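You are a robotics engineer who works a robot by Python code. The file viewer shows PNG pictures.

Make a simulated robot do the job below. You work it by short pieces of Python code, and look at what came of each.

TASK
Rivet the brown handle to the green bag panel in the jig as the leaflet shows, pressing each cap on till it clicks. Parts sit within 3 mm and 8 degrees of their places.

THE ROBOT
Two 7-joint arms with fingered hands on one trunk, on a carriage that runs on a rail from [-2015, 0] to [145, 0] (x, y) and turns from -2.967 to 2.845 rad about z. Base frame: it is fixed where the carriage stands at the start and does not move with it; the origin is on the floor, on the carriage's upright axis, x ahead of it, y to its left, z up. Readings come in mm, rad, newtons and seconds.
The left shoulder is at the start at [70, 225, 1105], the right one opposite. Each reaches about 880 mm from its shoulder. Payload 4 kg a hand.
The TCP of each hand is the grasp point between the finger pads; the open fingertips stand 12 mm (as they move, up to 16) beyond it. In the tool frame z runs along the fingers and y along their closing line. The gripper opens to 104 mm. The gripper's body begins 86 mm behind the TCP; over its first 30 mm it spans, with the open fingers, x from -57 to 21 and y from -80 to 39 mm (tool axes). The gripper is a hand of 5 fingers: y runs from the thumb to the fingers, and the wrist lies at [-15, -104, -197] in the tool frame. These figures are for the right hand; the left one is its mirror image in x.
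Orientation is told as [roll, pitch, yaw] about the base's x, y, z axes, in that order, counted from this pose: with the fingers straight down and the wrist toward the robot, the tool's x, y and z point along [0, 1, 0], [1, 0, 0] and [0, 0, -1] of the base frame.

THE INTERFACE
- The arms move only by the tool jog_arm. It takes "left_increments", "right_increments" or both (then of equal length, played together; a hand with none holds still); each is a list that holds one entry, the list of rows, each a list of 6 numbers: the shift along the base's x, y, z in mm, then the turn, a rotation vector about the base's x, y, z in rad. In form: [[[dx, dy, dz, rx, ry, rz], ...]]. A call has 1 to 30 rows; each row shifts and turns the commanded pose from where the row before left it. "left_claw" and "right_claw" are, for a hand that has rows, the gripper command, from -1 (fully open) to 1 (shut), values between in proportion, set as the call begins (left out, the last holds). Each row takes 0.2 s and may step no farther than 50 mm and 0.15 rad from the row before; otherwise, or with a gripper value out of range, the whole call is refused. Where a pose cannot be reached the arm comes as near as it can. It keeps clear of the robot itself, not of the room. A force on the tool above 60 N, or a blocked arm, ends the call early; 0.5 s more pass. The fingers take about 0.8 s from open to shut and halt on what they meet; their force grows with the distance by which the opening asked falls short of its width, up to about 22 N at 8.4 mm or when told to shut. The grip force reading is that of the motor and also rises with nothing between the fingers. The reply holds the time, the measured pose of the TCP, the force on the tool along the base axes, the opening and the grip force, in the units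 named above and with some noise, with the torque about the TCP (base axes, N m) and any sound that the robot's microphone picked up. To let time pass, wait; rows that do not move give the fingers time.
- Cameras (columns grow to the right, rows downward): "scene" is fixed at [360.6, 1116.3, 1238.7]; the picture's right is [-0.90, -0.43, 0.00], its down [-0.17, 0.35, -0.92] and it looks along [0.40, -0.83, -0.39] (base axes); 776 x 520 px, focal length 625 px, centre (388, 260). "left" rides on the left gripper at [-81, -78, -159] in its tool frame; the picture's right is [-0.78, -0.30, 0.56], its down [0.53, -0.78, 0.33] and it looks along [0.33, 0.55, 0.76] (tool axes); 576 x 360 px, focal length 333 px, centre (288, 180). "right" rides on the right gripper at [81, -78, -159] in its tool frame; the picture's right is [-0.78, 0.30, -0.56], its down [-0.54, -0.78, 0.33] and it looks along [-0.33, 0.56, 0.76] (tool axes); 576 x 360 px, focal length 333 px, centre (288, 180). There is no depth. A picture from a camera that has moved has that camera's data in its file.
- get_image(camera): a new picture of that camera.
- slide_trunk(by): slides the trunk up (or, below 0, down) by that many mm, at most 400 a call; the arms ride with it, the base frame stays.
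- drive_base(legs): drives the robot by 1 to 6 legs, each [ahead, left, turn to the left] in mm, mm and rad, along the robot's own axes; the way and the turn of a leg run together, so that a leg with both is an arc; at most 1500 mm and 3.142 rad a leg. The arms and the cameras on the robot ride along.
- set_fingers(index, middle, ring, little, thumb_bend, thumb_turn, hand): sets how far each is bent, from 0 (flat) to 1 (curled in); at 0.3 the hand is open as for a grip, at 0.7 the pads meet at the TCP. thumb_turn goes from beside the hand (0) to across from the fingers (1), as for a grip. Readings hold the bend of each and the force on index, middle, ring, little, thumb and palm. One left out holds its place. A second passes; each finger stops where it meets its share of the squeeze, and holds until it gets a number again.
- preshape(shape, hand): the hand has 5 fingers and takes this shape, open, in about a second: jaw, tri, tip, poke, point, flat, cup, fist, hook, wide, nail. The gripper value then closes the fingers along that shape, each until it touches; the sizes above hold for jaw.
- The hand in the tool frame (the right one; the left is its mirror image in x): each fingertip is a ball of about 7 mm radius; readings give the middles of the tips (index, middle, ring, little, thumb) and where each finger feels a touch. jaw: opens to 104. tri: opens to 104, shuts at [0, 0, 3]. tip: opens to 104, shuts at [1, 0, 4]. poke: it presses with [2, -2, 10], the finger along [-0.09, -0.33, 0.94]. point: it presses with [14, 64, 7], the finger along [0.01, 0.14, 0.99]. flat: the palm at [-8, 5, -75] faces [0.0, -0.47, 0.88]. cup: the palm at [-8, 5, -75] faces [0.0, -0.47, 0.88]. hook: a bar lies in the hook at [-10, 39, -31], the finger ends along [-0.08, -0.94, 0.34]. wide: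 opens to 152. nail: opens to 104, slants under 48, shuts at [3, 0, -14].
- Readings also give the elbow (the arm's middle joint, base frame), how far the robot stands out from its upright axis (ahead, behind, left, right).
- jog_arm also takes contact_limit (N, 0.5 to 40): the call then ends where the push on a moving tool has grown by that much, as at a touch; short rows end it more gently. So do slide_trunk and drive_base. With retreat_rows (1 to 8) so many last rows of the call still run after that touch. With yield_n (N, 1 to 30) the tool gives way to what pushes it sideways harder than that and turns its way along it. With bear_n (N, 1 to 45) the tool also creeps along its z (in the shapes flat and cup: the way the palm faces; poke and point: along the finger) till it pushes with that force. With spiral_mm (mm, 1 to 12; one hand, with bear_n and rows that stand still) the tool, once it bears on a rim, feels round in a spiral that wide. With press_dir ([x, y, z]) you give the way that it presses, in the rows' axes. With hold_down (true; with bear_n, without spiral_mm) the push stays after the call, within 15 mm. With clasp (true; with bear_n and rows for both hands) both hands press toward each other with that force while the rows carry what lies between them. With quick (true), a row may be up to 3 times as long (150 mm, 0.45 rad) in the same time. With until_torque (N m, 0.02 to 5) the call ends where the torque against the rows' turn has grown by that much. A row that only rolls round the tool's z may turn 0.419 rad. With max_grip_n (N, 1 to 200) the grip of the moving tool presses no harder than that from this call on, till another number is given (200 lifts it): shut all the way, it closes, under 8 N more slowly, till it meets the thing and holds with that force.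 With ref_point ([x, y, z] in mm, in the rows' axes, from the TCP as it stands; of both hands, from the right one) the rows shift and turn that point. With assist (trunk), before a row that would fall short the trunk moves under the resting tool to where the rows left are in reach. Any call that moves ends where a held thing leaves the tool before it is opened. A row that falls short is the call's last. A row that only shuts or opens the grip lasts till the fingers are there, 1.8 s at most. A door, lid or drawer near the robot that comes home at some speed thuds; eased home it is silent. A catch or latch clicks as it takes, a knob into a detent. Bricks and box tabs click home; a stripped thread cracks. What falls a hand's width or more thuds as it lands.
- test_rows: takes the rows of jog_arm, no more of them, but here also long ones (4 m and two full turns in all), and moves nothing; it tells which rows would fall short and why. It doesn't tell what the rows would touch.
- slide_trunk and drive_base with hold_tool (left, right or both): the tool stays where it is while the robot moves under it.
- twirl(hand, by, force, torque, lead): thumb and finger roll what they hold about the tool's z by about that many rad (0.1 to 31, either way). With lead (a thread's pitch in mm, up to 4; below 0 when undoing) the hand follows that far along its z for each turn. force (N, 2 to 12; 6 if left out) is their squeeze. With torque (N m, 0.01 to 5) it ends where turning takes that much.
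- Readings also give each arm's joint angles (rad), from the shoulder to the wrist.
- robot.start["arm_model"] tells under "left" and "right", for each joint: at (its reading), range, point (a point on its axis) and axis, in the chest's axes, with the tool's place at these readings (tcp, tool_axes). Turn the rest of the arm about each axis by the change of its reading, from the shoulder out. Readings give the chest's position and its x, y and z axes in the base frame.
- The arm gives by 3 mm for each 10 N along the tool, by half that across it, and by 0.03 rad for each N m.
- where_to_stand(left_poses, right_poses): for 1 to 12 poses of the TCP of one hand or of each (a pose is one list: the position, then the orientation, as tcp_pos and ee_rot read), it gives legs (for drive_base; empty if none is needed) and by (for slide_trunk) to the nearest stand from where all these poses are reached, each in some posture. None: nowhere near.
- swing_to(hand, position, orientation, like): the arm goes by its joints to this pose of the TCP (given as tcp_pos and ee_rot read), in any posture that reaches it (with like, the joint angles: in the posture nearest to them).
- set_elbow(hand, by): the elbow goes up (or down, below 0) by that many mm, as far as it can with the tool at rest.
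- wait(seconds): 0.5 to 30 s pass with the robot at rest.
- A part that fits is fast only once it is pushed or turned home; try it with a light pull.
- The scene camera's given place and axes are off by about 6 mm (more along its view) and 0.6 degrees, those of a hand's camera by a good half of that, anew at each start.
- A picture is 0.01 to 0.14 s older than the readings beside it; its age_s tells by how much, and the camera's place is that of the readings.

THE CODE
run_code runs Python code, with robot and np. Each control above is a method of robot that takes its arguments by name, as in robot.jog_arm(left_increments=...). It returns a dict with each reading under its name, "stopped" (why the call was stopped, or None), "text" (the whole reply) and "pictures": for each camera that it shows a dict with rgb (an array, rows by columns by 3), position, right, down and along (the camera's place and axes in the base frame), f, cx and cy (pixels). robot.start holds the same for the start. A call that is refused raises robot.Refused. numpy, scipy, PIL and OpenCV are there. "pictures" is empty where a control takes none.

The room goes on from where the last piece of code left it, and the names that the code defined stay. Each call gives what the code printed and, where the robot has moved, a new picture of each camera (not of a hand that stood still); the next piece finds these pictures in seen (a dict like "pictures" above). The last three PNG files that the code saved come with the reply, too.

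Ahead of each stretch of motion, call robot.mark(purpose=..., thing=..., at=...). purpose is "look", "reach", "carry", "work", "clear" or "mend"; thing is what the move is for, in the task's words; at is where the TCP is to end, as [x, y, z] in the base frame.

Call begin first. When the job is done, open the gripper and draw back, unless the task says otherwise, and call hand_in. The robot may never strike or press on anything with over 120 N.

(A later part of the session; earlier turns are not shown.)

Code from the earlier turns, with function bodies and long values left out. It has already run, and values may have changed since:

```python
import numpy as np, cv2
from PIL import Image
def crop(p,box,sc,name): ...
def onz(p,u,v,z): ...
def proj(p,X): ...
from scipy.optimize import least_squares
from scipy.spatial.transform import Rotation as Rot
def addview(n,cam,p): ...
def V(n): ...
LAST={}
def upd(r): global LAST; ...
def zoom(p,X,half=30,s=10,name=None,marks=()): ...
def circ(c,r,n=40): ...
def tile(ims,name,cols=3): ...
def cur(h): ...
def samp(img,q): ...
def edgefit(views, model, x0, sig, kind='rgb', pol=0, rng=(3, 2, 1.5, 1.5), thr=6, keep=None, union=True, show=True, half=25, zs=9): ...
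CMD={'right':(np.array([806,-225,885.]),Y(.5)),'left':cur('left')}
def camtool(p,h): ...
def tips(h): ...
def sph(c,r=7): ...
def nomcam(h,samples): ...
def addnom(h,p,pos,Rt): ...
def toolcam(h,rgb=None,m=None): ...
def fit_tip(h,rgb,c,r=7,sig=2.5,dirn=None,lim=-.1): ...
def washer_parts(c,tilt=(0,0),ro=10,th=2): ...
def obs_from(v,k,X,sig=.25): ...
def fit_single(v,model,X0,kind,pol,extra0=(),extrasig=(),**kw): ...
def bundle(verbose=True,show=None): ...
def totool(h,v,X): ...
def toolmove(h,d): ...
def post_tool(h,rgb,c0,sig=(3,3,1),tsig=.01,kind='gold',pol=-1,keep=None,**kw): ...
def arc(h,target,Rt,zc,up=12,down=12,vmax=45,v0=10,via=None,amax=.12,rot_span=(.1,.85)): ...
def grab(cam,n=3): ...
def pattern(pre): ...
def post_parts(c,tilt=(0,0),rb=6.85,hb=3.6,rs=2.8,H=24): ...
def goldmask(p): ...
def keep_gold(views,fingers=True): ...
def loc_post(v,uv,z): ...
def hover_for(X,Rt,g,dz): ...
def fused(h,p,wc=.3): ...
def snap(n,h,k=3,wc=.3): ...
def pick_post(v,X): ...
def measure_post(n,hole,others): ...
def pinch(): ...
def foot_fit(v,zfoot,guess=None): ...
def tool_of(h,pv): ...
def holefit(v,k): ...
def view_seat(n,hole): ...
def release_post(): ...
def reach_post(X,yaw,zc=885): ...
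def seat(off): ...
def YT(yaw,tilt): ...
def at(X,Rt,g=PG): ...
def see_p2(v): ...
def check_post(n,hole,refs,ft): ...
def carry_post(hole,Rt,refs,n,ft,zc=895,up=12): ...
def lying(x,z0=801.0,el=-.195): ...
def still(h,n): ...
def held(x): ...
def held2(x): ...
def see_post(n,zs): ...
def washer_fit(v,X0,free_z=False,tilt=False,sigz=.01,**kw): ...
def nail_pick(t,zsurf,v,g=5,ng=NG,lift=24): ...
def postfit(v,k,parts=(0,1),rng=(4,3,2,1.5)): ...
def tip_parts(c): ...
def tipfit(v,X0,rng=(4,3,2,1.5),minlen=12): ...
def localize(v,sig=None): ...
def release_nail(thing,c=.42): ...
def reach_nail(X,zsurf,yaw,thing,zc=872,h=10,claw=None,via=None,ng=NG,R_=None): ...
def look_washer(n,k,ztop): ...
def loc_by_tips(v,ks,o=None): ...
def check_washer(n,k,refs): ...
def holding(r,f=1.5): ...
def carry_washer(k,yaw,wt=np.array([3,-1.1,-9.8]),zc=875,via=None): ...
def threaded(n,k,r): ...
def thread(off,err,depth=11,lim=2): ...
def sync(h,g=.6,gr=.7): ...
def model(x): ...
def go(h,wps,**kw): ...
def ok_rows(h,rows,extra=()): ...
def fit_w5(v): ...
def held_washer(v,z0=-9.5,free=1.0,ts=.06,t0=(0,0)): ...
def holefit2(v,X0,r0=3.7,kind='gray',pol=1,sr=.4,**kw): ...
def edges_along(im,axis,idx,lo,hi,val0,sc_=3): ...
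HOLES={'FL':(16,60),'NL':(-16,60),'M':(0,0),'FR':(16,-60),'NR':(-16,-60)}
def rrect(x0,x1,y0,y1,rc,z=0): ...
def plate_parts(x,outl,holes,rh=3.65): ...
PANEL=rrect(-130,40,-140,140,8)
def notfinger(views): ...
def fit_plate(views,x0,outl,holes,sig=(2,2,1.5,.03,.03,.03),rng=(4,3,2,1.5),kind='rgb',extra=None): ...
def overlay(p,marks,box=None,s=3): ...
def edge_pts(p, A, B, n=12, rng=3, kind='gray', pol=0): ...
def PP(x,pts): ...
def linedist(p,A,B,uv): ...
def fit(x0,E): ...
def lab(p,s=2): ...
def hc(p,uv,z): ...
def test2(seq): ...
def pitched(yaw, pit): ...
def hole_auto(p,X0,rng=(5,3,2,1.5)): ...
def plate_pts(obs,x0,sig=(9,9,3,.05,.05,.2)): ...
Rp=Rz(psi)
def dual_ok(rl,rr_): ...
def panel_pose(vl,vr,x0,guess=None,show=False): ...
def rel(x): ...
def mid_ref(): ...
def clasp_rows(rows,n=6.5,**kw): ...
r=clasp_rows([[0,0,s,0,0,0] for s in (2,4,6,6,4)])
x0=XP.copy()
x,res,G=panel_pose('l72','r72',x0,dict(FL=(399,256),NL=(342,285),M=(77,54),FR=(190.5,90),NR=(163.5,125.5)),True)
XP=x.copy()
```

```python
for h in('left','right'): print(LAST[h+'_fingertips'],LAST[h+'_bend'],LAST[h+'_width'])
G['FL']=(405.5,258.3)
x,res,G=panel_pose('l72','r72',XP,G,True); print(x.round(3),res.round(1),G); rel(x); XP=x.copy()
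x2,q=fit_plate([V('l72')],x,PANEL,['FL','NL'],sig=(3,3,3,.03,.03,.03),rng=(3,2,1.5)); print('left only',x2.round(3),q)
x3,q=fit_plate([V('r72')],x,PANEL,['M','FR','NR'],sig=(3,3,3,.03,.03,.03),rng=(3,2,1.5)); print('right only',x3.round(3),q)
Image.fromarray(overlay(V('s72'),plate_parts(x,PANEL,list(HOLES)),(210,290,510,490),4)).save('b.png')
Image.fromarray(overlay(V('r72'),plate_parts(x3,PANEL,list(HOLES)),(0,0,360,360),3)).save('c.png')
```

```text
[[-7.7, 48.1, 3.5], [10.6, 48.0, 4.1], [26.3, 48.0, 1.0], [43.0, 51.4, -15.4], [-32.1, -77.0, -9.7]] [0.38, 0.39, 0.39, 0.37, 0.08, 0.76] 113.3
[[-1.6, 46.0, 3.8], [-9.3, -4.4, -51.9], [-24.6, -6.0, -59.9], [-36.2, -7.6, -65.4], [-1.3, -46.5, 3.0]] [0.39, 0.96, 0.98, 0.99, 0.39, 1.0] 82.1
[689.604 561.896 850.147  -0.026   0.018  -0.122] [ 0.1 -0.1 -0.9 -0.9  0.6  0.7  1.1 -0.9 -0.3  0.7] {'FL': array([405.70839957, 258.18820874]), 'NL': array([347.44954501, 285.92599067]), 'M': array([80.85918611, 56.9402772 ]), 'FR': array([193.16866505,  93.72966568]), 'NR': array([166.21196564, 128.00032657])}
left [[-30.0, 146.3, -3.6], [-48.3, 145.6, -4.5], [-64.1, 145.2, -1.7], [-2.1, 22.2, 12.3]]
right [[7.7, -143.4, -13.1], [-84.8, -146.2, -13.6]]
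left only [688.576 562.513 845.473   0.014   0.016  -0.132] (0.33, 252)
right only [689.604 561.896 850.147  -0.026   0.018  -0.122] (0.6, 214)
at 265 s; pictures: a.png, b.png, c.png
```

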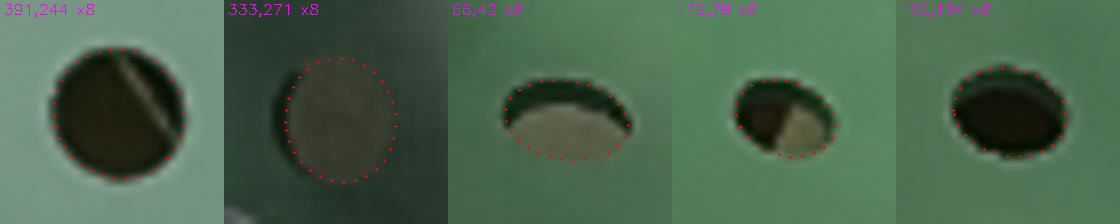

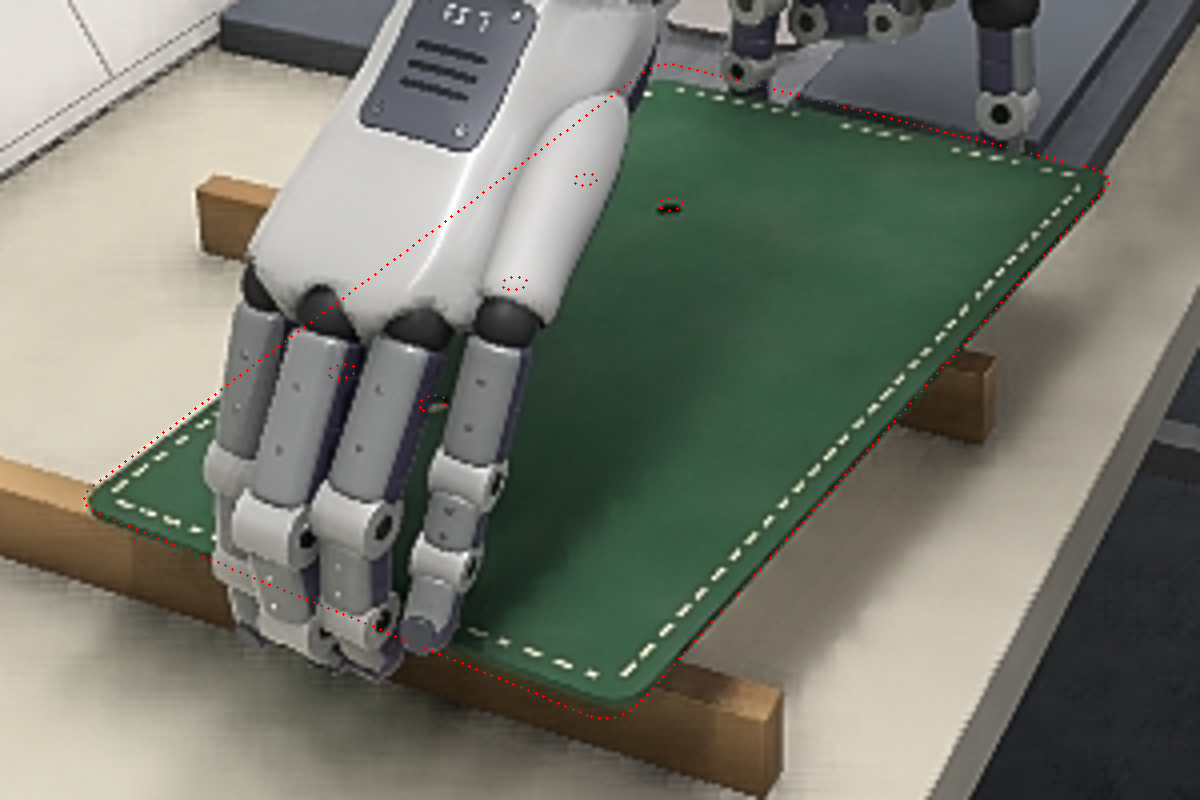

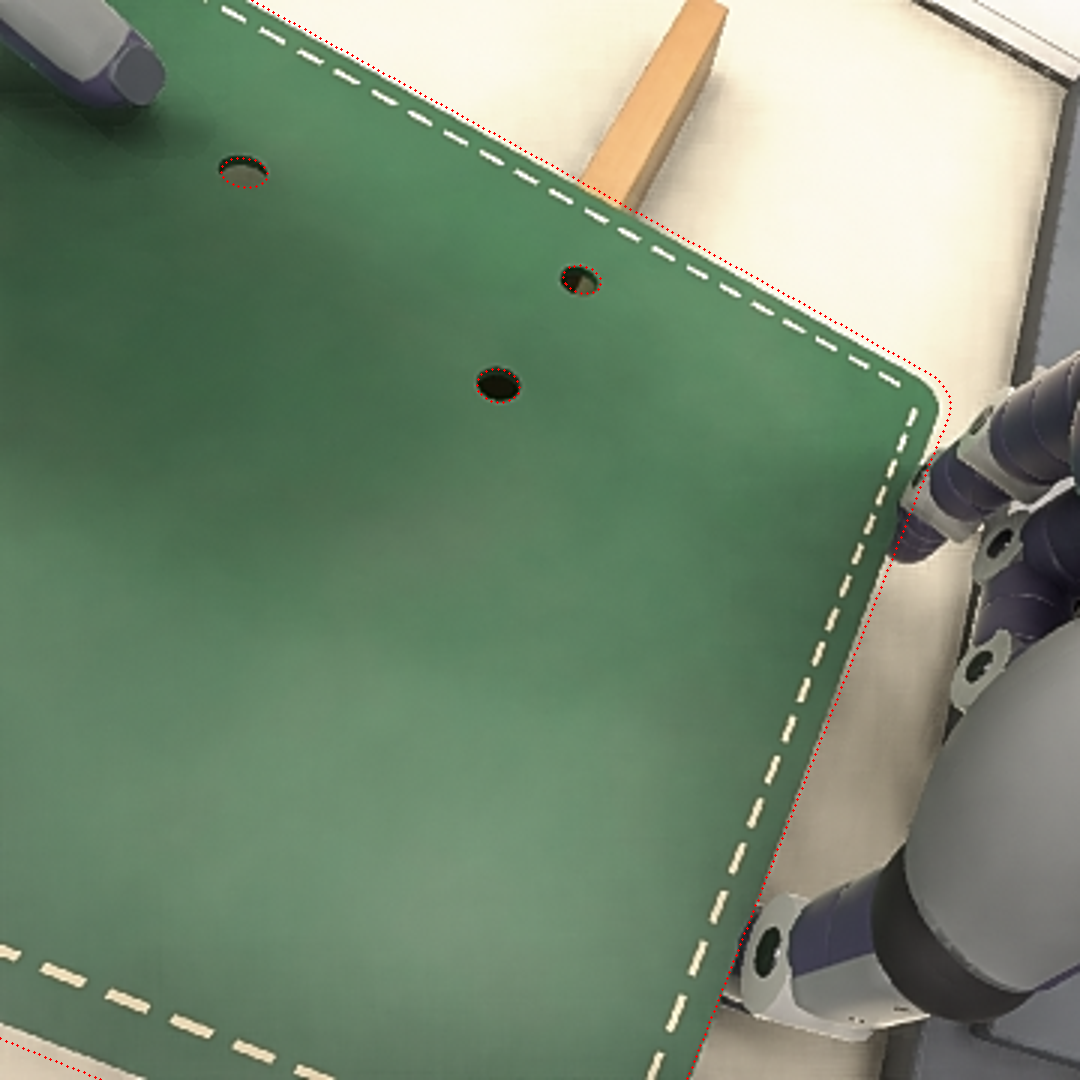

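```python
PSEG={'far':((40,-128,0),(40,128,0)),'left':((28,140,0),(-118,140,0)),'near':((-130,128,0),(-130,-128,0)),'right':((-118,-140,0),(28,-140,0))}
def isgreen(o): return (o[...,1]-o[...,0]>10)&(o[...,1]-o[...,2]>4)
def panel_edges(p,x,rng,n=40,th=3.2):
    B=p['rgb'].astype(float); out=[]; Rm_=Rot.from_rotvec(x[3:6]).as_matrix(); cam=(p['position']-x[:3])@Rm_
    for k,(A,Bq) in PSEG.items():
        A,Bq=np.array(A,float),np.array(Bq,float); d=(Bq-A)/np.linalg.norm(Bq-A); o=np.array([d[1],-d[0],0])
        if (cam-A)@o>0: A=A-[0,0,th]; Bq=Bq-[0,0,th]
        pts=[]
        for t in np.linspace(0,1,n):
            X=PP(x,A+(Bq-A)*t)
            if (X-p['position'])@p['along']<40: continue
            q=proj(p,X); dd=proj(p,X+Rm_@d)-q; dd/=np.linalg.norm(dd); nn=np.array([dd[1],-dd[0]]); 
            if nn@(proj(p,X+Rm_@o)-q)<0: nn=-nn
            m=rng+5
            if not(m<q[0]<B.shape[1]-m and m<q[1]<B.shape[0]-m): continue
            ts=np.arange(-rng,rng+.01,.1); Q=q+nn*ts[:,None]
            g=np.linalg.norm(sum(samp(B,Q+nn*.5+dd*j)-samp(B,Q-nn*.5+dd*j) for j in(-1,0,1))/3,axis=-1)
            i_,o_=samp(B,Q-nn*1.6),samp(B,Q+nn*2.2)
            purple=(o_[:,2]-o_[:,1]>10)&(o_[:,0]-o_[:,1]>0)
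            g=g*(isgreen(i_)&~isgreen(o_)&~purple&~isgreen(samp(B,Q+nn*4)))
            i=g.argmax()
            if g[i]>12 and 0<i<len(ts)-1 and g[i-1]>0 and g[i+1]>0: pts.append(Q[i])
        if len(pts)>2: out.append((A,Bq,np.array(pts)))
    return out
def panel_pnp(p,x0,holes,sig=(5,5,5,.05,.05,.05),rngs=(6,3,2)):
    x=np.array(x0,float); x0=x.copy()
    for rg in rngs:
        E=panel_edges(p,x,rg)
        def f(x):
            r=[(proj(p,PP(x,(*HOLES[k],0)))-uv)/.25 for k,uv in holes.items()]
            for A,Bq,e in E:
                a,b=PP(x,A)-p['position'],PP(x,Bq)-p['position']; nrm=np.cross(a,b); l=np.array([nrm@p['right'],nrm@p['down'],nrm@p['along']])
                r.append(((e[:,0]-p['cx'])*l[0]+(e[:,1]-p['cy'])*l[1]+p['f']*l[2])/np.hypot(l[0],l[1])/.6)
            return np.concatenate(r+[(x-x0)/sig])
        s=least_squares(f,x,loss='cauchy',x_scale=[1,1,1,.01,.01,.01]); x=s.x
    sd=np.sqrt(np.diag(np.linalg.inv(s.jac.T@s.jac)))
    return x,sd,[len(e[2]) for e in E],s.fun[:2*len(holes)]*.25
G['NL']=(346.3,285.9)
for v,ks in(('l72',('FL','NL')),('r72',('M','FR','NR')),('s72',())):
    x,sd,n,res=panel_pnp(V(v),np.r_[XP[:2],848,0,0,-.12],{k:np.array(G[k]) for k in ks}); print(v,x.round(3),sd.round(3),n,res.round(1))
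```

```text
l72 [690.255 561.573 849.493  -0.004   0.042  -0.11 ] [0.127 0.127 0.655 0.005 0.003 0.002] [18, 14, 4] [ 0.  -0.1  0.   0. ]
r72 [690.292 562.561 849.512  -0.      0.046  -0.109] [0.151 0.067 0.196 0.003 0.004 0.002] [23, 34] [ 0.   0.  -0.1 -0.   0.   0. ]
s72 [692.419 555.026 844.361   0.005   0.036  -0.105] [0.669 1.351 0.926 0.002 0.003 0.002] [7, 18, 40, 40] []
at 265 s; pictures: none, as the robot has not moved
```

```python
XP=np.array([690.3,562.1,849.5,-.002,.044,-.1095])
def clasp_plan(xnow,xgoal):
    ref=cur('right')[0]+mid_ref(); dR=Rot.from_rotvec(xgoal[3:]).as_matrix()@Rot.from_rotvec(xnow[3:]).as_matrix().T
    return ref,xgoal[:3]+dR@(ref-xnow[:3]),dR
ref,ref1,dR=clasp_plan(XP,np.array([724.0,229.8,853.5,0,0,-.001])); print(ref.round(1),ref1.round(1))
CMD['tmp']=(ref,np.eye(3)); rows,_=arc('tmp',ref1,dR,ref1[2]+20,up=1,down=4,vmax=30,v0=5,rot_span=(0,.8)); del CMD['tmp']
print(len(rows),np.round(ref+np.cumsum(np.array(rows)[:,:3],0)).tolist())
R_=[[[float(a) for a in q] for q in rows+[[0,0,-18,0,0,0]]]]
t=robot.test_rows(left_increments=R_,right_increments=R_,ref_point=mid_ref())['text'].split('\n')[0]; print(t)
if 'every row' in t:
    r=clasp_rows(rows+[[0]*6],6.5)
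    for h in('left','right'): print(LAST[h+'_fingertips'])
    snap('l73','left'); snap('r73','right'); addview('s73','scene',grab('scene',3))
```

```text
[646.3 567.7 846.7] [679.9 230.6 848.8]
17 [[646.0, 567.0, 852.0], [647.0, 562.0, 858.0], [648.0, 551.0, 863.0], [650.0, 531.0, 867.0], [653.0, 502.0, 869.0], [656.0, 473.0, 869.0], [659.0, 443.0, 869.0], [662.0, 414.0, 869.0], [665.0, 384.0, 869.0], [667.0, 355.0, 869.0], [670.0, 325.0, 869.0], [673.0, 296.0, 869.0], [676.0, 267.0, 868.0], [678.0, 247.0, 864.0], [679.0, 235.0, 860.0], [680.0, 231.0, 854.0], [680.0, 231.0, 849.0]]
every row is in reach
left [689.5, 307.0, 851.9] [-0.052, 0.042, 1.585] F [0.8, 0.0, 0.0] [0.0, 0.1, 0.0, 0.0, 0.1, 0.0] None
right [683.9, 104.3, 848.8] [0.226, -0.048, 0.027] F [0.1, 0.8, 0.5] [0.1, 0.0, 0.0, 0.1, 0.1, 0.0] None
[[-6.1, 46.7, 3.6], [10.6, 48.0, 4.1], [28.0, 48.5, -0.3], [43.0, 51.4, -15.4], [-32.1, -77.0, -9.7]]
[[-0.1, 48.3, 3.7], [-9.1, -5.0, -46.4], [-25.1, -8.1, -55.3], [-36.3, -8.0, -61.9], [0.2, -50.3, 2.4]]
at 269 s; pictures: scene, right, left
```

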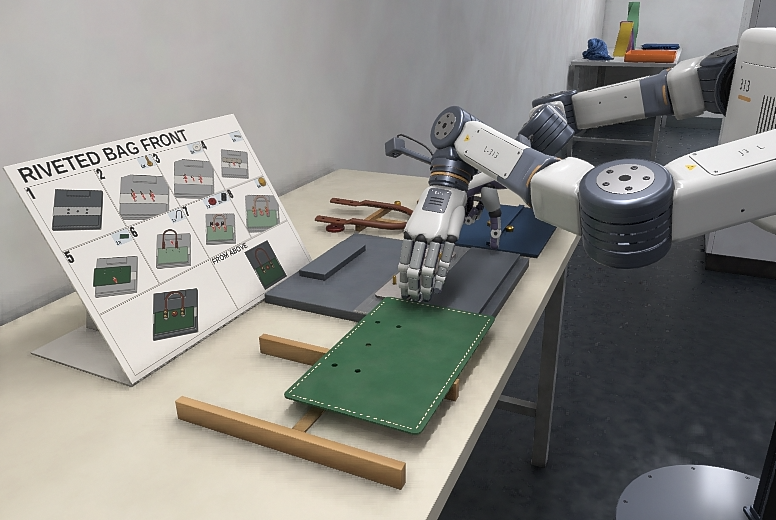

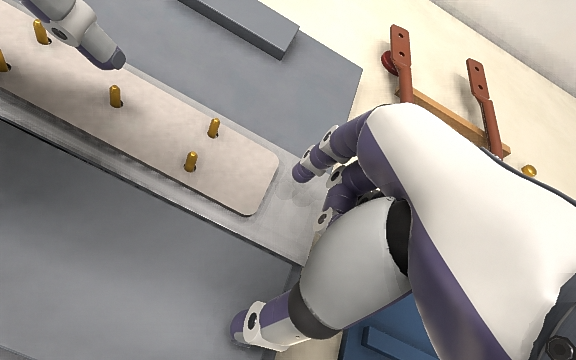

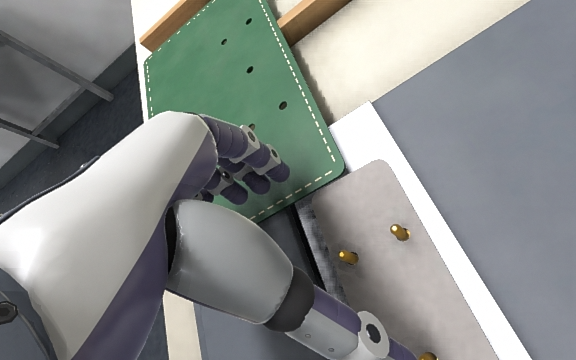

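```python
print([l for l in r['text'].split('\n')])
ps=V('s73'); pl=V('l73')
crop(ps,(250,230,540,470),4,'a.png'); crop(pl,(130,0,430,300),3.4,'b.png')
obs=[(pl,k,uv,.7) for k,uv in dict(FL=(248.5,21.5),NL=(224,42),M=(250,69.5),FR=(283,105)).items()]+[(ps,k,uv,.7) for k,uv in dict(FR=(377,321.5),NR=(398.5,326.5),M=(367.5,345),FL=(334,365),NL=(357.5,371)).items()]
x,res=plate_pts(obs,np.array([680,490,829,0,0,-.1]),(30,30,3,.05,.05,.3)); print(x.round(3),res.round(1))
x,sd,n,res=panel_pnp(pl,x,{},rngs=(4,3,2),sig=(1,1,1,.02,.02,.02)); print(x.round(3),sd.round(3),n)
XP=x.copy(); print(PP(x,[(40,140,0),(-130,140,0),(-130,-140,0),(40,-140,0)]).round(1))
Image.fromarray(overlay(ps,plate_parts(x,PANEL,list(HOLES)),(250,230,540,470),4)).save('c.png')
```

```text
['time_s: 269.0', 'left_tcp_pos: [689.5, 307.0, 851.9]', 'left_ee_rot: [-0.052, 0.042, 1.585]', 'left_force: [0.8, 0.0, 0.0]', 'left_torque: [0.03, 0.01, 0.0]', 'left_width: 112.9', 'left_grasp_force: 0.1', 'left_shape: fingers', 'left_bend: [0.39, 0.39, 0.39, 0.37, 0.07, 0.76]', 'left_finger forces: [0.0, 0.1, 0.0, 0.0, 0.1, 0.0]', 'left_fingertips: [[-6.1, 46.7, 3.6], [10.6, 48.0, 4.1], [28.0, 48.5, -0.3], [43.0, 51.4, -15.4], [-32.1, -77.0, -9.7]]', 'left_joint angles: [1.293, 0.178, -1.312, 1.326, 0.716, -2.028, 2.14]', 'left_elbow: [407.0, 398.2, 1019.9]', 'right_tcp_pos: [683.9, 104.3, 848.8]', 'right_ee_rot: [0.226, -0.048, 0.027]', 'right_force: [0.1, 0.8, 0.5]', 'right_torque: [-0.01, 0.02, -0.01]', 'right_width: 84.2', 'right_grasp_force: 0.1', 'right_shape: tip', 'right_bend: [0.38, 0.93, 0.95, 0.96, 0.37, 0.99]', 'right_finger forces: [0.1, 0.0, 0.0, 0.1, 0.1, 0.0]', 'right_fingertips: [[-0.1, 48.3, 3.7], [-9.1, -5.0, -46.4], [-25.1, -8.1, -55.3], [-36.3, -8.0, -61.9], [0.2, -50.3, 2.4]]', 'right_joint angles: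 [1.199, 0.719, -1.391, 2.11, 0.579, -1.555, 1.773]', 'right_elbow: [610.9, -275.5, 1010.2]', "left joints allow a turn about the tool's z of: [4.014, -1.396]", "right joints allow a turn about the tool's z of: [1.047, -1.222]", 'trunk travel left (down, up): [-600.0, 340.0]', 'robot x, y, heading: [143.1, 4.8, 0.4]', 'stands out: [656.0, 2243.0, 1038.0, 503.0]', 'chest position: [145.7, 0.7, 1105.8]', 'chest axes: [[0.922, 0.3872, 0.0], [-0.3872, 0.922, 0.0001], [0.0, -0.0001, 1.0]]']
[693.401 479.431 827.45   -0.014  -0.007  -0.007] [-0.1  0.2  0.1  0.3 -0.2  0.4 -0.3 -0.  -0.2  0.6 -1.  -0.   0.1 -0.5 -0.1 -0.1 -0.8 -0.3]
[693.376 480.    827.499  -0.017   0.002  -0.01 ] [0.192 0.567 0.745 0.003 0.004 0.002] [29, 25, 14, 16]
[[734.7 619.6 825. ]
 [564.7 621.2 825.3]
 [562.1 341.3 830.2]
 [732.  339.6 829.8]]
at 269 s; pictures: a.png, b.png, c.png
```

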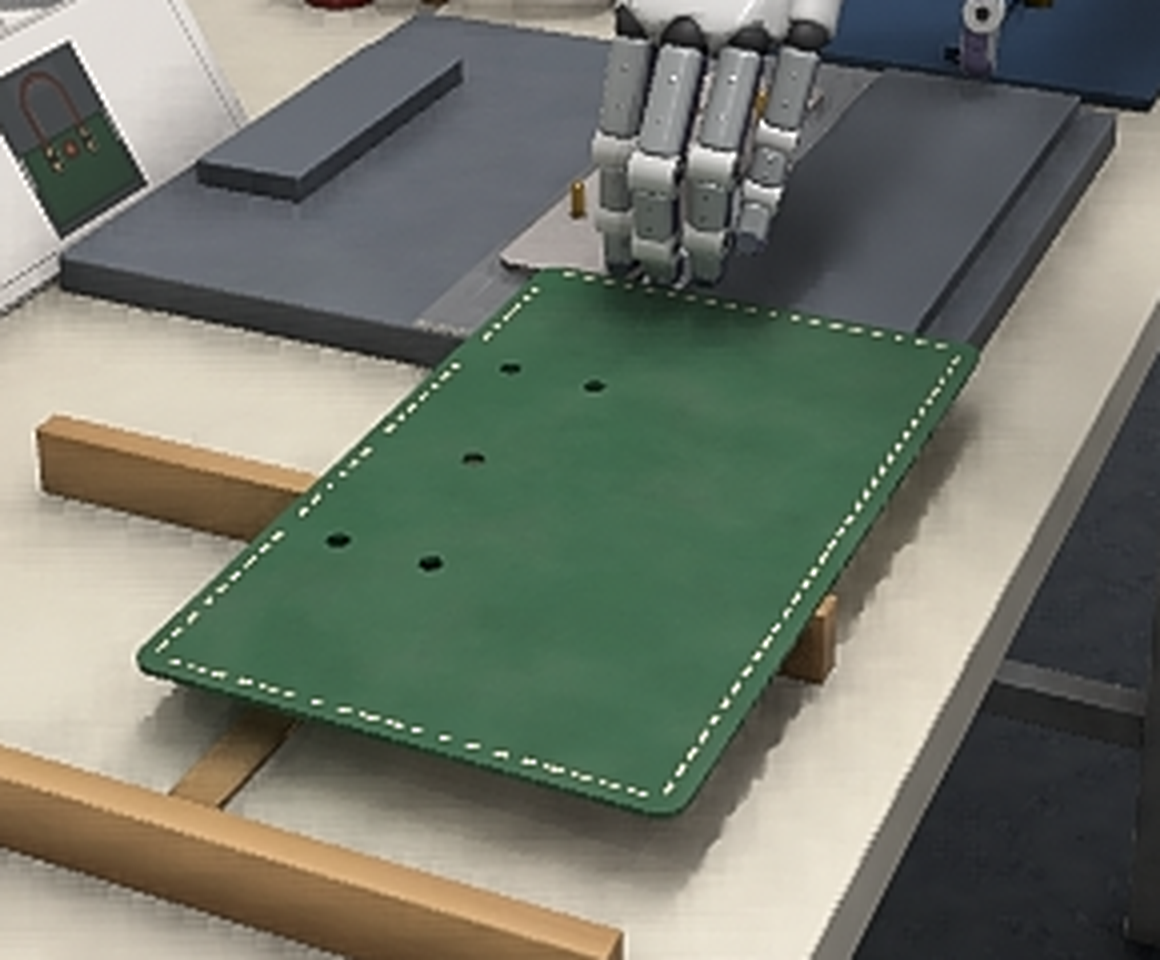

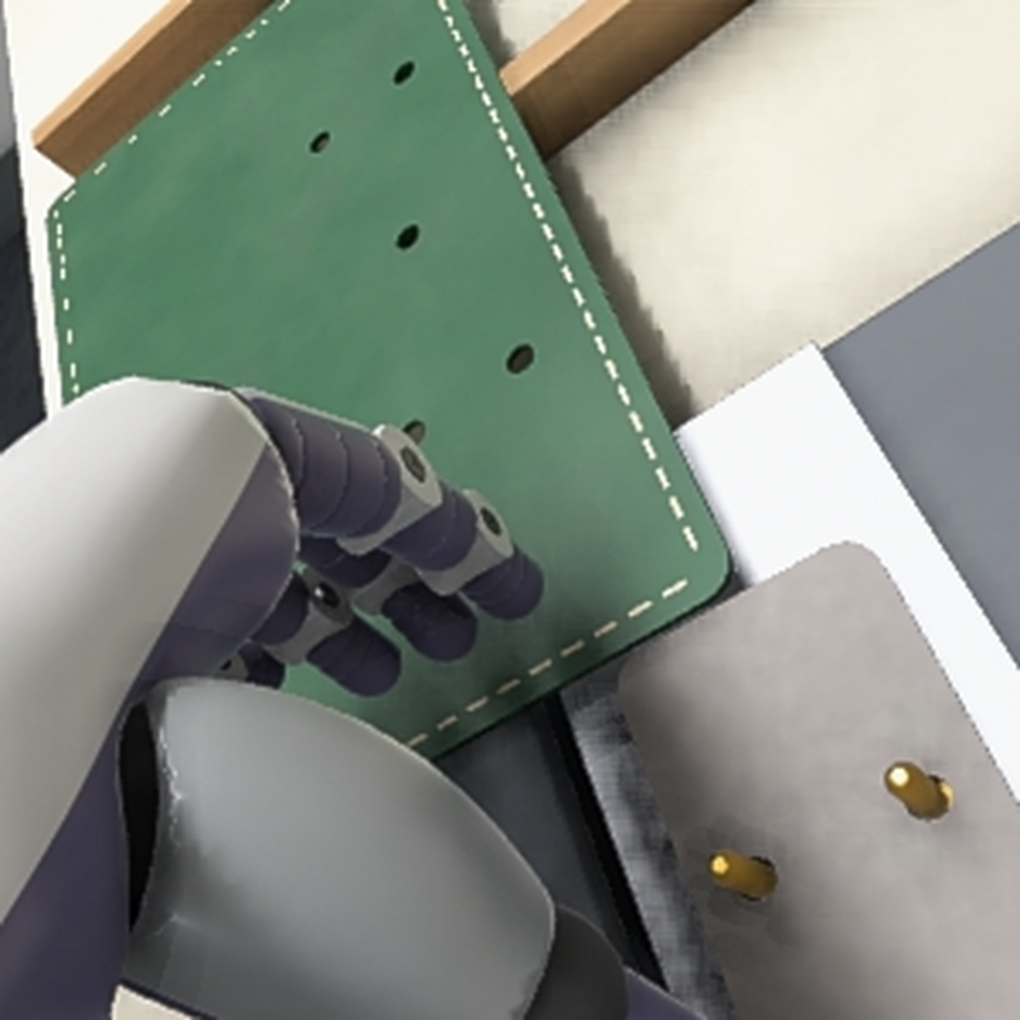

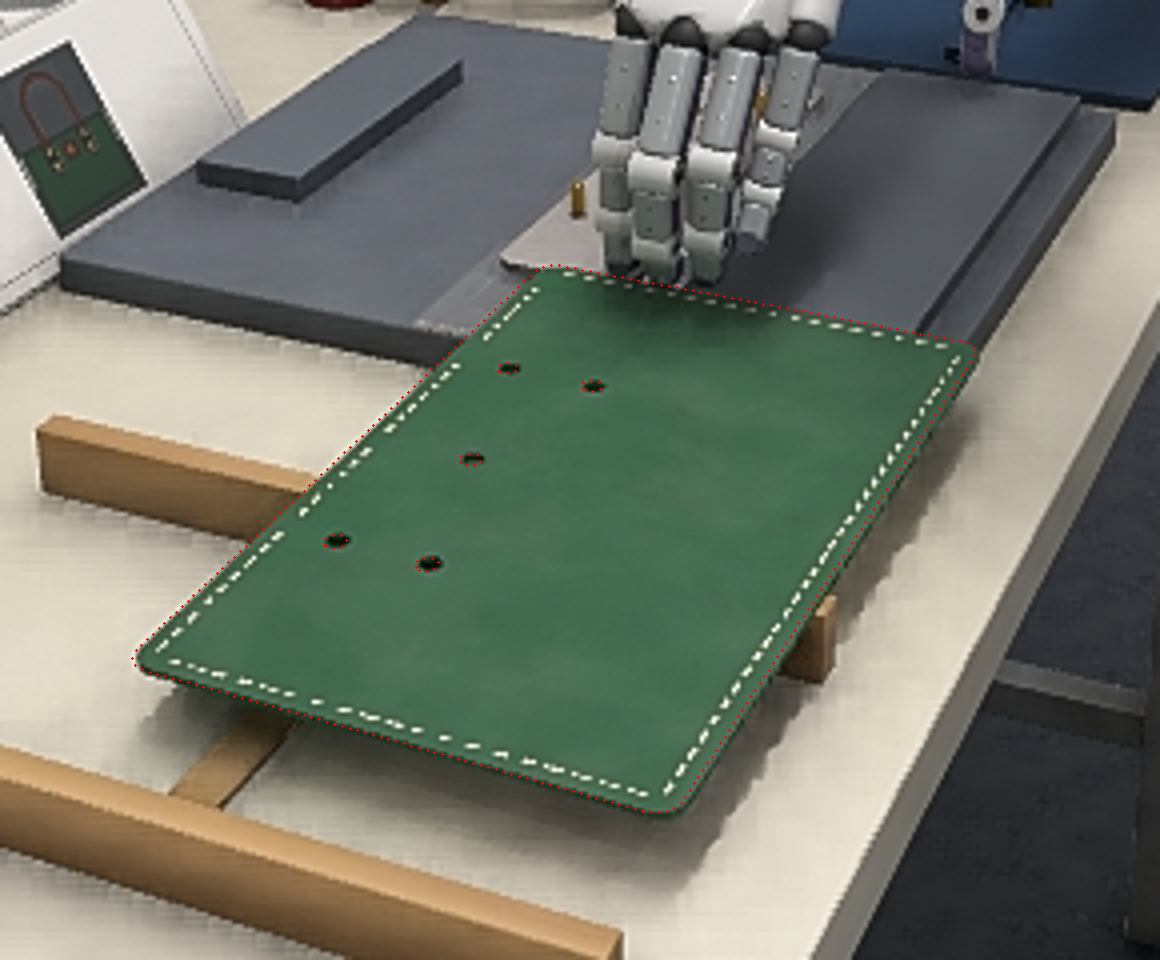

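```python
psi=-.01
HL_=pitched(np.pi/2+psi,-.04); RA_=Rot.from_rotvec([0,-.017,0]).as_matrix()@YT(psi,-.23)
Lc=PP(XP,(-47,140+7+5,0)); Lc[2]=819.8; Lc=Lc-HL_@[11,48,3.8]
Rc_=np.array([687.3,330.0,827.3])-RA_@[0,54,3.7]
print(Lc.round(1),Rc_.round(1),(Rc_+RA_@[0,-54,3]).round(1))
rl=arc('left',Lc,HL_,858,up=0,down=16,vmax=35,v0=8)
rr_=arc('right',Rc_+[0,0,9],RA_,868,up=6,down=10,vmax=30,v0=7)
print(len(rl[0]),len(rr_[0]),np.round(CMD['right'][0]+np.cumsum(np.array(rr_[0])[:,:3],0)).tolist())
n=max(len(rl[0]),len(rr_[0])); pad=lambda rows:rows+[[0]*6]*(n-len(rows))
if dual_ok(pad(rl[0])+[[0]*6],pad(rr_[0])+[[0,0,-10,0,0,0]]):
    robot.mark(purpose='mend',thing='green bag panel',at=[float(a) for a in Rc_.round()])
    r=go('left',rl,other=(rr_,-.79))
    for h in('left','right'):
        pm,Rm=cur(h); print(h,r[h+'_fingertips'],(pm+np.array(r[h+'_fingertips'])@Rm.T).round(1).tolist())
    snap('l74','left'); snap('r74','right'); addview('s74','scene',grab('scene',3))
```

```text
[658.3 584.5 825.5] [633.2 329.7 830. ] [579.3 330.9 826.1]
13 13 [[684.0, 104.0, 855.0], [682.0, 111.0, 862.0], [679.0, 127.0, 866.0], [673.0, 153.0, 868.0], [667.0, 180.0, 868.0], [661.0, 207.0, 868.0], [655.0, 234.0, 868.0], [649.0, 261.0, 868.0], [643.0, 288.0, 867.0], [637.0, 313.0, 863.0], [634.0, 327.0, 855.0], [633.0, 330.0, 845.0], [633.0, 330.0, 839.0]]
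t 272.0 left pos [657.5, 585.5, 825.9] rot [0.004, 0.042, 1.569] F [-0.7, -0.2, -0.6] T [-0.02, 0.02, 0.04] w 112.7 ff [0.1, 0.0, 0.1, 0.0, 0.1, 0.0]
   > left joints allow a turn about the tool's z of: [2.269, -0.698]
   > right joints allow a turn about the tool's z of: [1.222, -1.396]
   meas-cmd [-0.8  1.   0.4] [-0.002  0.004  0.008]
t 272.0 right pos [633.1, 329.0, 837.6] rot [0.231, -0.02, -0.01] F [0.2, -0.4, 0.6] T [-0.02, -0.03, 0.01] w 94.8 ff [0.0, 0.1, 0.1, 0.1, 0.0, 0.0]
   > left joints allow a turn about the tool's z of: [2.269, -0.698]
   > right joints allow a turn about the tool's z of: [1.222, -1.396]
   meas-cmd [-0.1 -0.7 -1.4] [ 0.001 -0.003  0.   ]
left [[-6.1, 46.7, 3.6], [10.6, 48.0, 4.1], [28.0, 48.5, -0.3], [43.0, 51.4, -15.4], [-32.1, -77.0, -9.7]] [[663.7, 632.0, 820.3], [647.0, 633.3, 819.8], [629.6, 634.0, 824.3], [614.7, 637.6, 839.3], [689.5, 508.9, 838.7]]
right [[-0.7, 52.4, 4.1], [-9.1, -5.0, -46.4], [-25.1, -8.1, -55.3], [-36.3, -8.0, -61.9], [-0.5, -55.5, 3.0]] [[685.6, 328.7, 834.5], [627.0, 309.6, 880.6], [623.7, 292.0, 885.5], [623.6, 279.6, 889.4], [577.7, 329.8, 833.5]]
at 272 s; pictures: scene, right, left
```

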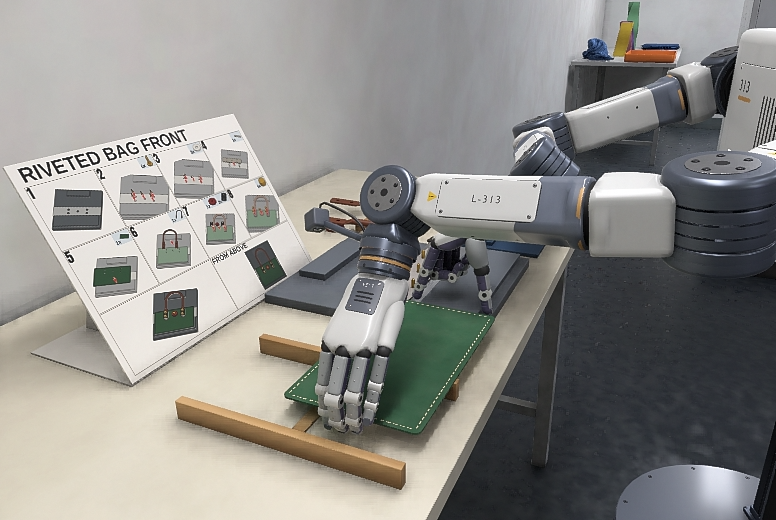

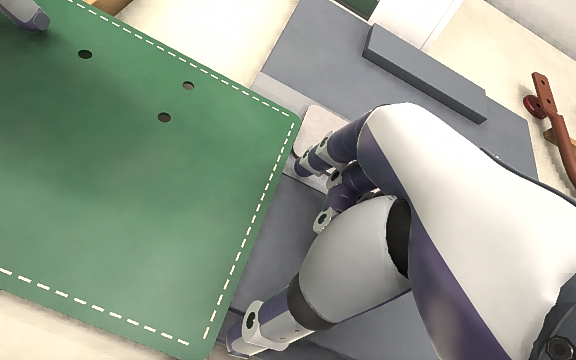

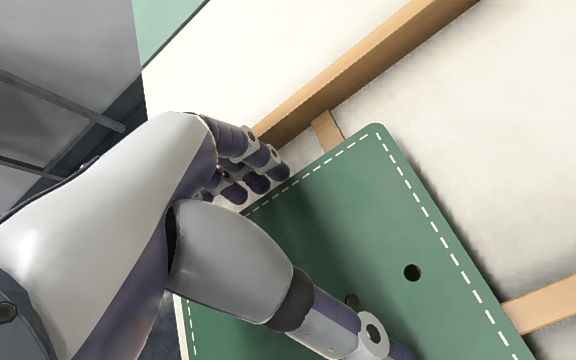

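```python
pr=V('r74'); pm,Rm=tool_of('right',pr); T=pm+np.array(LAST['right_fingertips'])@Rm.T; print(T[[0,4]].round(1))
x,sd,n,res=panel_pnp(pr,XP,dict(M=(85,54.5),FR=(188.5,86),NR=(164.3,117.7))); print(x.round(3),n,res.round(1)); print(PP(x,[(-7,-140,0),(-115,-140,0)]).round(1))
x_,sd,n,res=panel_pnp(V('l74'),XP,dict(FL=(412.3,272.6))); print(x_.round(3),n,res.round(1))
ln=lambda a,b,n=40:np.linspace(a,b,n)
mk=[ln((678.6,345,826.3),(678.6,290,826.3)),ln((696,330,825),(696,290,825)),ln((685,345,820),(685,290,820)),ln((589.3,345,826),(589.3,300,826)),circ((T[0][0],T[0][1],826),7,30),circ((T[4][0],T[4][1],826),7,30)]
tile([zoom(pr,(305,165),40,8,marks=mk),zoom(pr,(240,322),38,8,marks=mk)],'a.png',2)
```

```text
[[685.5 328.1 834.4]
 [577.6 329.2 833.5]]
[692.071 480.199 829.044  -0.014   0.001  -0.01 ] [23, 9, 21] [ 0.4  0.   0.  -0.1  0.1 -0. ]
[[683.7 340.3 830.9]
 [575.7 341.3 831. ]]
[692.54  479.351 827.485  -0.012   0.     -0.011] [17, 19, 6] [-0.1  0. ]
at 272 s; pictures: a.png
```

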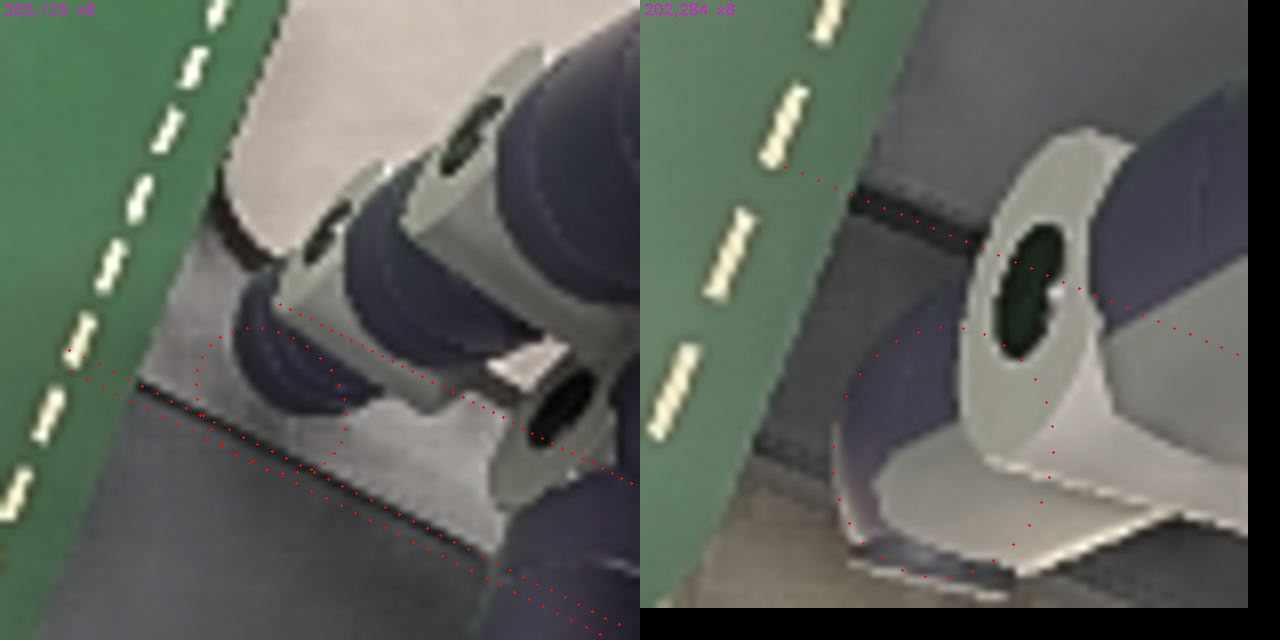

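```python
p0=CMD['right'][0]
r=go('right',[(p0+[2.4,1,-3],None,3),(p0+[2.4,2.5,-9],None,1.5)],contact_limit=1.5)
pm,Rm=cur('right'); print((pm+np.array(r['right_fingertips'])@Rm.T)[[0,4]].round(1))
```

```text
t 273.9 right pos [634.6, 332.5, 829.0] rot [0.231, -0.02, -0.01] F [0.6, -0.9, 0.7] T [0.01, -0.02, 0.03] w 94.9 ff [0.6, 0.1, 0.0, 0.0, 0.1, 0.1]
   > right_touch: [[-1.9, 52.2, 9.8], -, -, -, -]
   > right joints allow a turn about the tool's z of: [1.047, -1.396]
   meas-cmd [-1.   0.3 -1. ] [ 0.001 -0.003  0.   ]
[[687.1 332.2 825.9]
 [579.2 333.3 824.9]]
at 274 s; pictures: scene, right
```

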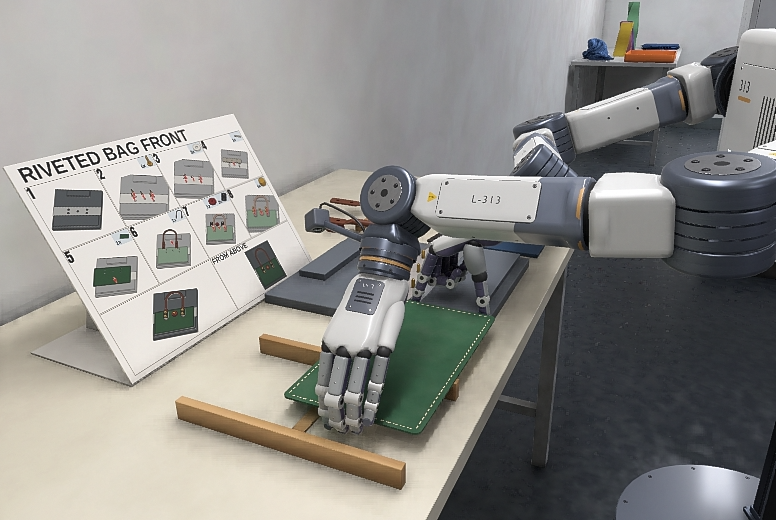

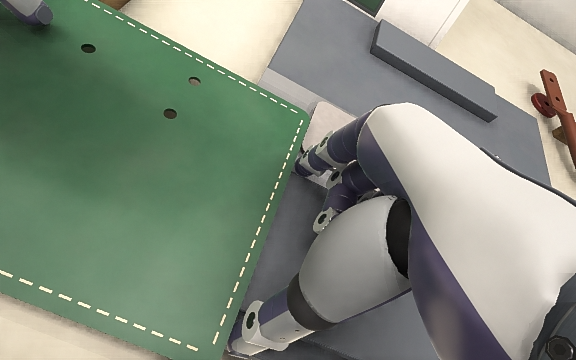

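```python
r=clasp_rows([[0]*6]*9,9)
for h in('left','right'): print(LAST[h+'_fingertips'],LAST.get(h+'_mean force'))
```

```text
left [656.5, 578.8, 827.4] [0.005, 0.034, 1.567] F [1.1, 5.9, -0.5] [3.1, 1.2, 2.6, 0.1, 0.0, 0.0] [[-5.6, 42.8, -0.8], [12.7, 42.4, -0.3], [27.6, 43.8, -1.1], None, None]
right [637.3, 339.0, 828.3] [0.228, -0.022, -0.015] F [-1.3, -9.6, 2.9] [6.8, 0.0, 0.0, 0.0, 5.9, 0.0] [[-0.5, 47.5, 5.2], None, None, None, [-1.9, -50.0, 2.5]]
[[-5.4, 47.4, 3.9], [13.4, 48.0, 1.9], [28.0, 48.5, -0.3], [43.0, 51.4, -15.4], [-32.2, -78.0, -9.7]] [0.05, 4.66, -0.32]
[[-2.1, 48.4, 4.2], [-9.2, -4.1, -50.2], [-25.3, -7.1, -57.3], [-36.6, -8.6, -64.6], [-5.1, -53.1, 3.2]] [-0.77, -7.21, 2.22]
at 276 s; pictures: scene, right, left
```

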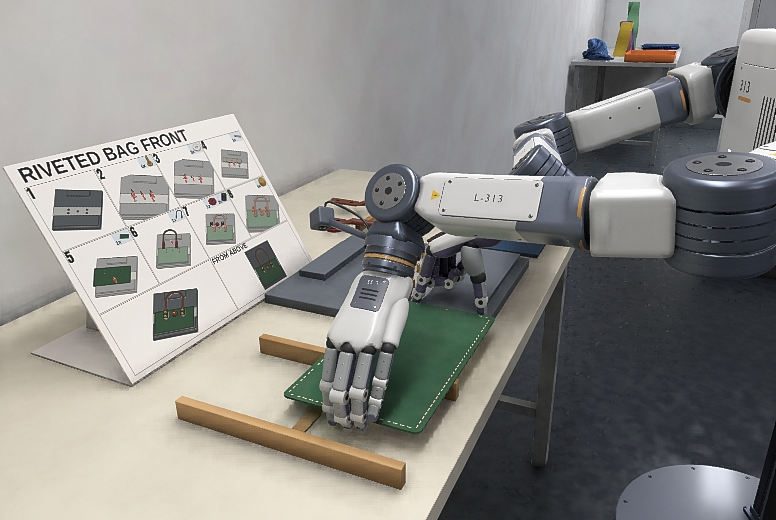

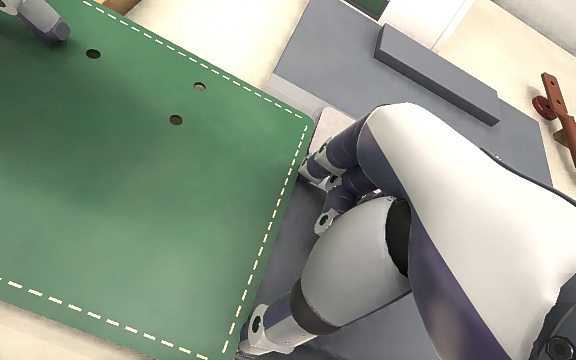

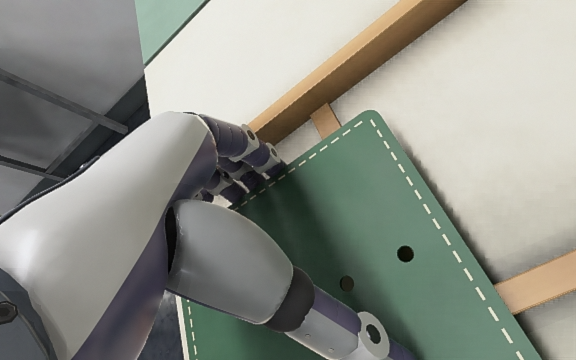

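```python
r=clasp_rows([[0,0,s,0,0,0] for s in (1,2,2.5,2.5,2,0,0)],9)
for h in('left','right'): print(LAST[h+'_fingertips'],LAST.get(h+'_mean force'))
def darkhole(p,uv,R=9):
    # centre of the hole's top rim by colour: whatever is not green near uv
    B=p['rgb'].astype(float); s=6; x0,y0=int(uv[0]-R-6),int(uv[1]-R-6); W=2*R+12
    im=np.array(Image.fromarray(p['rgb']).crop((x0,y0,x0+W,y0+W)).resize((W*s,W*s),Image.BICUBIC)).astype(float)
    ring=np.r_[im[:4].reshape(-1,3),im[-4:].reshape(-1,3),im[:,:4].reshape(-1,3),im[:,-4:].reshape(-1,3)]; bg=np.median(ring,0)
    gch=im[...,1]-(im[...,0]+im[...,2])/2; gb=bg[1]-(bg[0]+bg[2])/2
    m=((gch<.55*gb)|(im[...,1]<.62*bg[1])).astype(np.uint8)
    n,lab_,st,cen=cv2.connectedComponentsWithStats(m); c=np.array([uv[0]-x0,uv[1]-y0])*s
    k=min([i for i in range(1,n) if st[i,4]>200],key=lambda i:np.linalg.norm(cen[i]-c))
    cnt=max(cv2.findContours((lab_==k).astype(np.uint8),cv2.RETR_EXTERNAL,cv2.CHAIN_APPROX_NONE)[0],key=len)
    M=cv2.moments(cv2.convexHull(cnt)); return np.array([x0+(M['m10']/M['m00']+.5)/s,y0+(M['m01']/M['m00']+.5)/s])
def panel_now(tag,x0,G):
    snap('l'+tag,'left'); snap('r'+tag,'right'); addview('s'+tag,'scene',grab('scene',3)); out=[]
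    for v,ks in(('l'+tag,('FL',)),('r'+tag,('M','FR','NR'))):
        p=V(v)
        for k in ks: G[k]=darkhole(p,G[k])
        x,sd,n,res=panel_pnp(p,x0,{k:G[k] for k in ks}); print(v,x.round(3),n,res.round(1)); out.append(x)
    return out
G=dict(FL=(405.5,254),M=(93,54),FR=(199,87),NR=(176,120))
xl,xr=panel_now('75',np.array([692,478,838,-.013,0,-.01]),G); rel((xl+xr)/2)
```

```text
left [654.8, 578.9, 836.6] [0.002, 0.036, 1.569] F [0.5, 10.7, -0.5] [3.6, 2.5, 3.5, 0.0, 0.0, 0.1] [[-7.7, 41.4, 0.0], [8.7, 42.1, -0.6], [25.8, 41.8, -0.6], None, None]
right [636.3, 339.5, 837.7] [0.226, -0.012, -0.02] F [-1.4, -10.9, 0.1] [5.9, 0.1, 0.0, 0.0, 4.7, 0.0] [[1.9, 48.2, 3.7], None, None, None, [-0.2, -49.9, 2.0]]
[[-8.4, 45.5, 4.4], [9.2, 46.1, 5.2], [26.1, 47.4, 0.7], [43.0, 51.4, -15.4], [-32.2, -78.0, -9.7]] [0.01, 8.88, -0.47]
[[-3.6, 49.5, 4.1], [-8.3, -3.0, -53.1], [-25.2, -6.0, -60.9], [-36.3, -7.4, -66.0], [-4.9, -50.9, 3.7]] [0.06, -8.85, -0.22]
l75 [693.431 479.578 837.999  -0.006   0.001  -0.015] [18, 16, 5] [ 0. -0.]
r75 [694.114 481.361 838.305  -0.002   0.01   -0.015] [22, 9, 37] [ 0.1  0.   0.1 -0.2  0.  -0. ]
left [[-32.6, 143.3, -7.2], [-50.2, 143.6, -8.1], [-67.1, 144.9, -3.7], [-7.3, 20.6, 10.9]]
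right [[-5.8, -144.6, -5.3], [-106.2, -145.5, -6.9]]
at 278 s; pictures: scene, right, left
```

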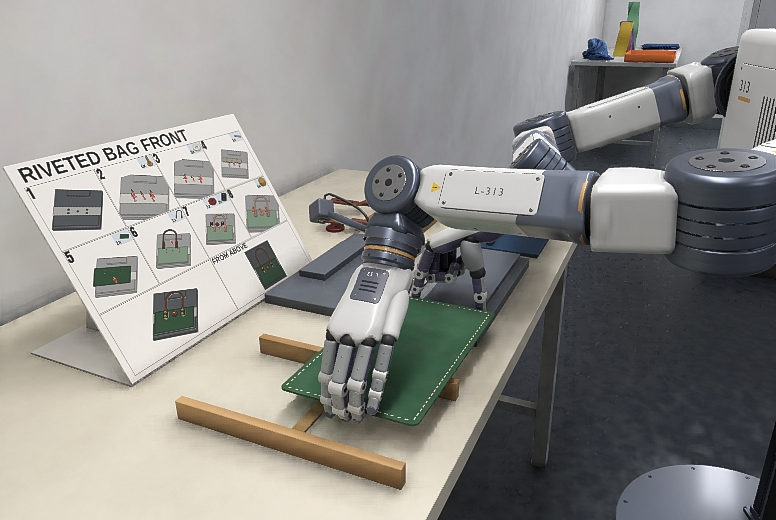

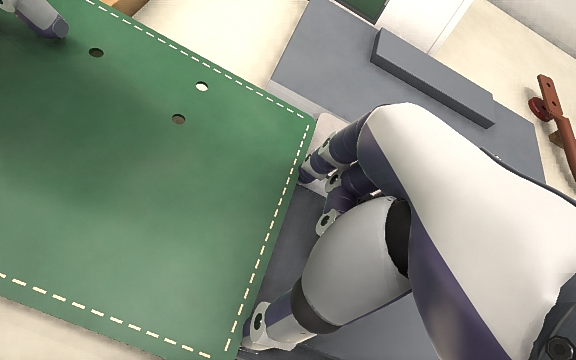

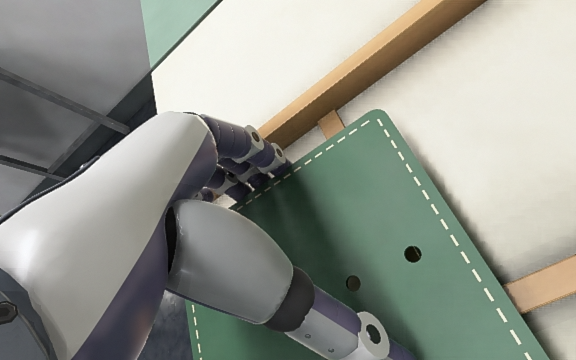

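```python
robot.mark(purpose='carry',thing='green bag panel',at=[667,88,840])
dy=[0,1,2,3,4,5,6,7,7,7,7,7,7,7,7,7,7,6,5,3]; dz=[2,3,3,3,3,2,1.5,.5]+[0]*12
rows=[[0,-a,b,0,0,0] for a,b in zip(dy,dz)]; print(sum(dy),sum(dz))
R_=[[[float(a) for a in q] for q in rows]]
t=robot.test_rows(left_increments=R_,right_increments=R_)['text'].split('\n')[0]; print(t)
if 'every row' in t:
    r=clasp_rows(rows,9.5)
    for h in('left','right'): print(LAST[h+'_fingertips'])
    xl,xr=panel_now('76',np.array([693.5,480-105,856,-.004,0.005,-.015]),G); rel((xl+xr)/2)
```

```text
105 18.0
every row is in reach
left [655.9, 473.2, 854.7] [0.006, 0.035, 1.568] F [-0.3, 8.8, 0.5] [4.1, 1.9, 3.1, 0.0, 0.0, 0.0] [[-7.7, 44.6, -2.1], [13.4, 44.9, -2.6], [26.9, 44.7, -3.8], None, None]
right [636.5, 234.9, 854.8] [0.228, -0.012, -0.021] F [-0.1, -8.8, -1.0] [5.9, 0.0, 0.0, 0.1, 2.9, 0.0] [[1.8, 44.7, 5.0], None, None, None, [2.9, -48.3, 0.9]]
[[-6.4, 48.5, 4.4], [12.8, 46.7, 4.4], [27.8, 49.8, 1.2], [43.0, 51.4, -15.4], [-32.2, -78.0, -9.7]]
[[-2.9, 44.9, 5.8], [-8.3, -3.0, -53.1], [-25.3, -5.4, -59.6], [-36.3, -7.4, -66.0], [-2.7, -48.6, 4.5]]
l76 [692.279 375.884 855.601   0.01    0.048  -0.032] [19, 15, 5] [-0.  0.]
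r76 [692.648 376.995 854.792   0.013   0.053  -0.031] [23, 7, 33] [ 0.2  0.   0.  -0.   0.1 -0.1]
left [[-34.2, 143.9, -9.9], [-53.3, 141.6, -10.7], [-68.5, 144.4, -8.3], [-5.7, 19.0, 11.3]]
right [[-6.2, -144.3, -4.9], [-99.6, -145.4, -9.4]]
at 283 s; pictures: scene, right, left
```

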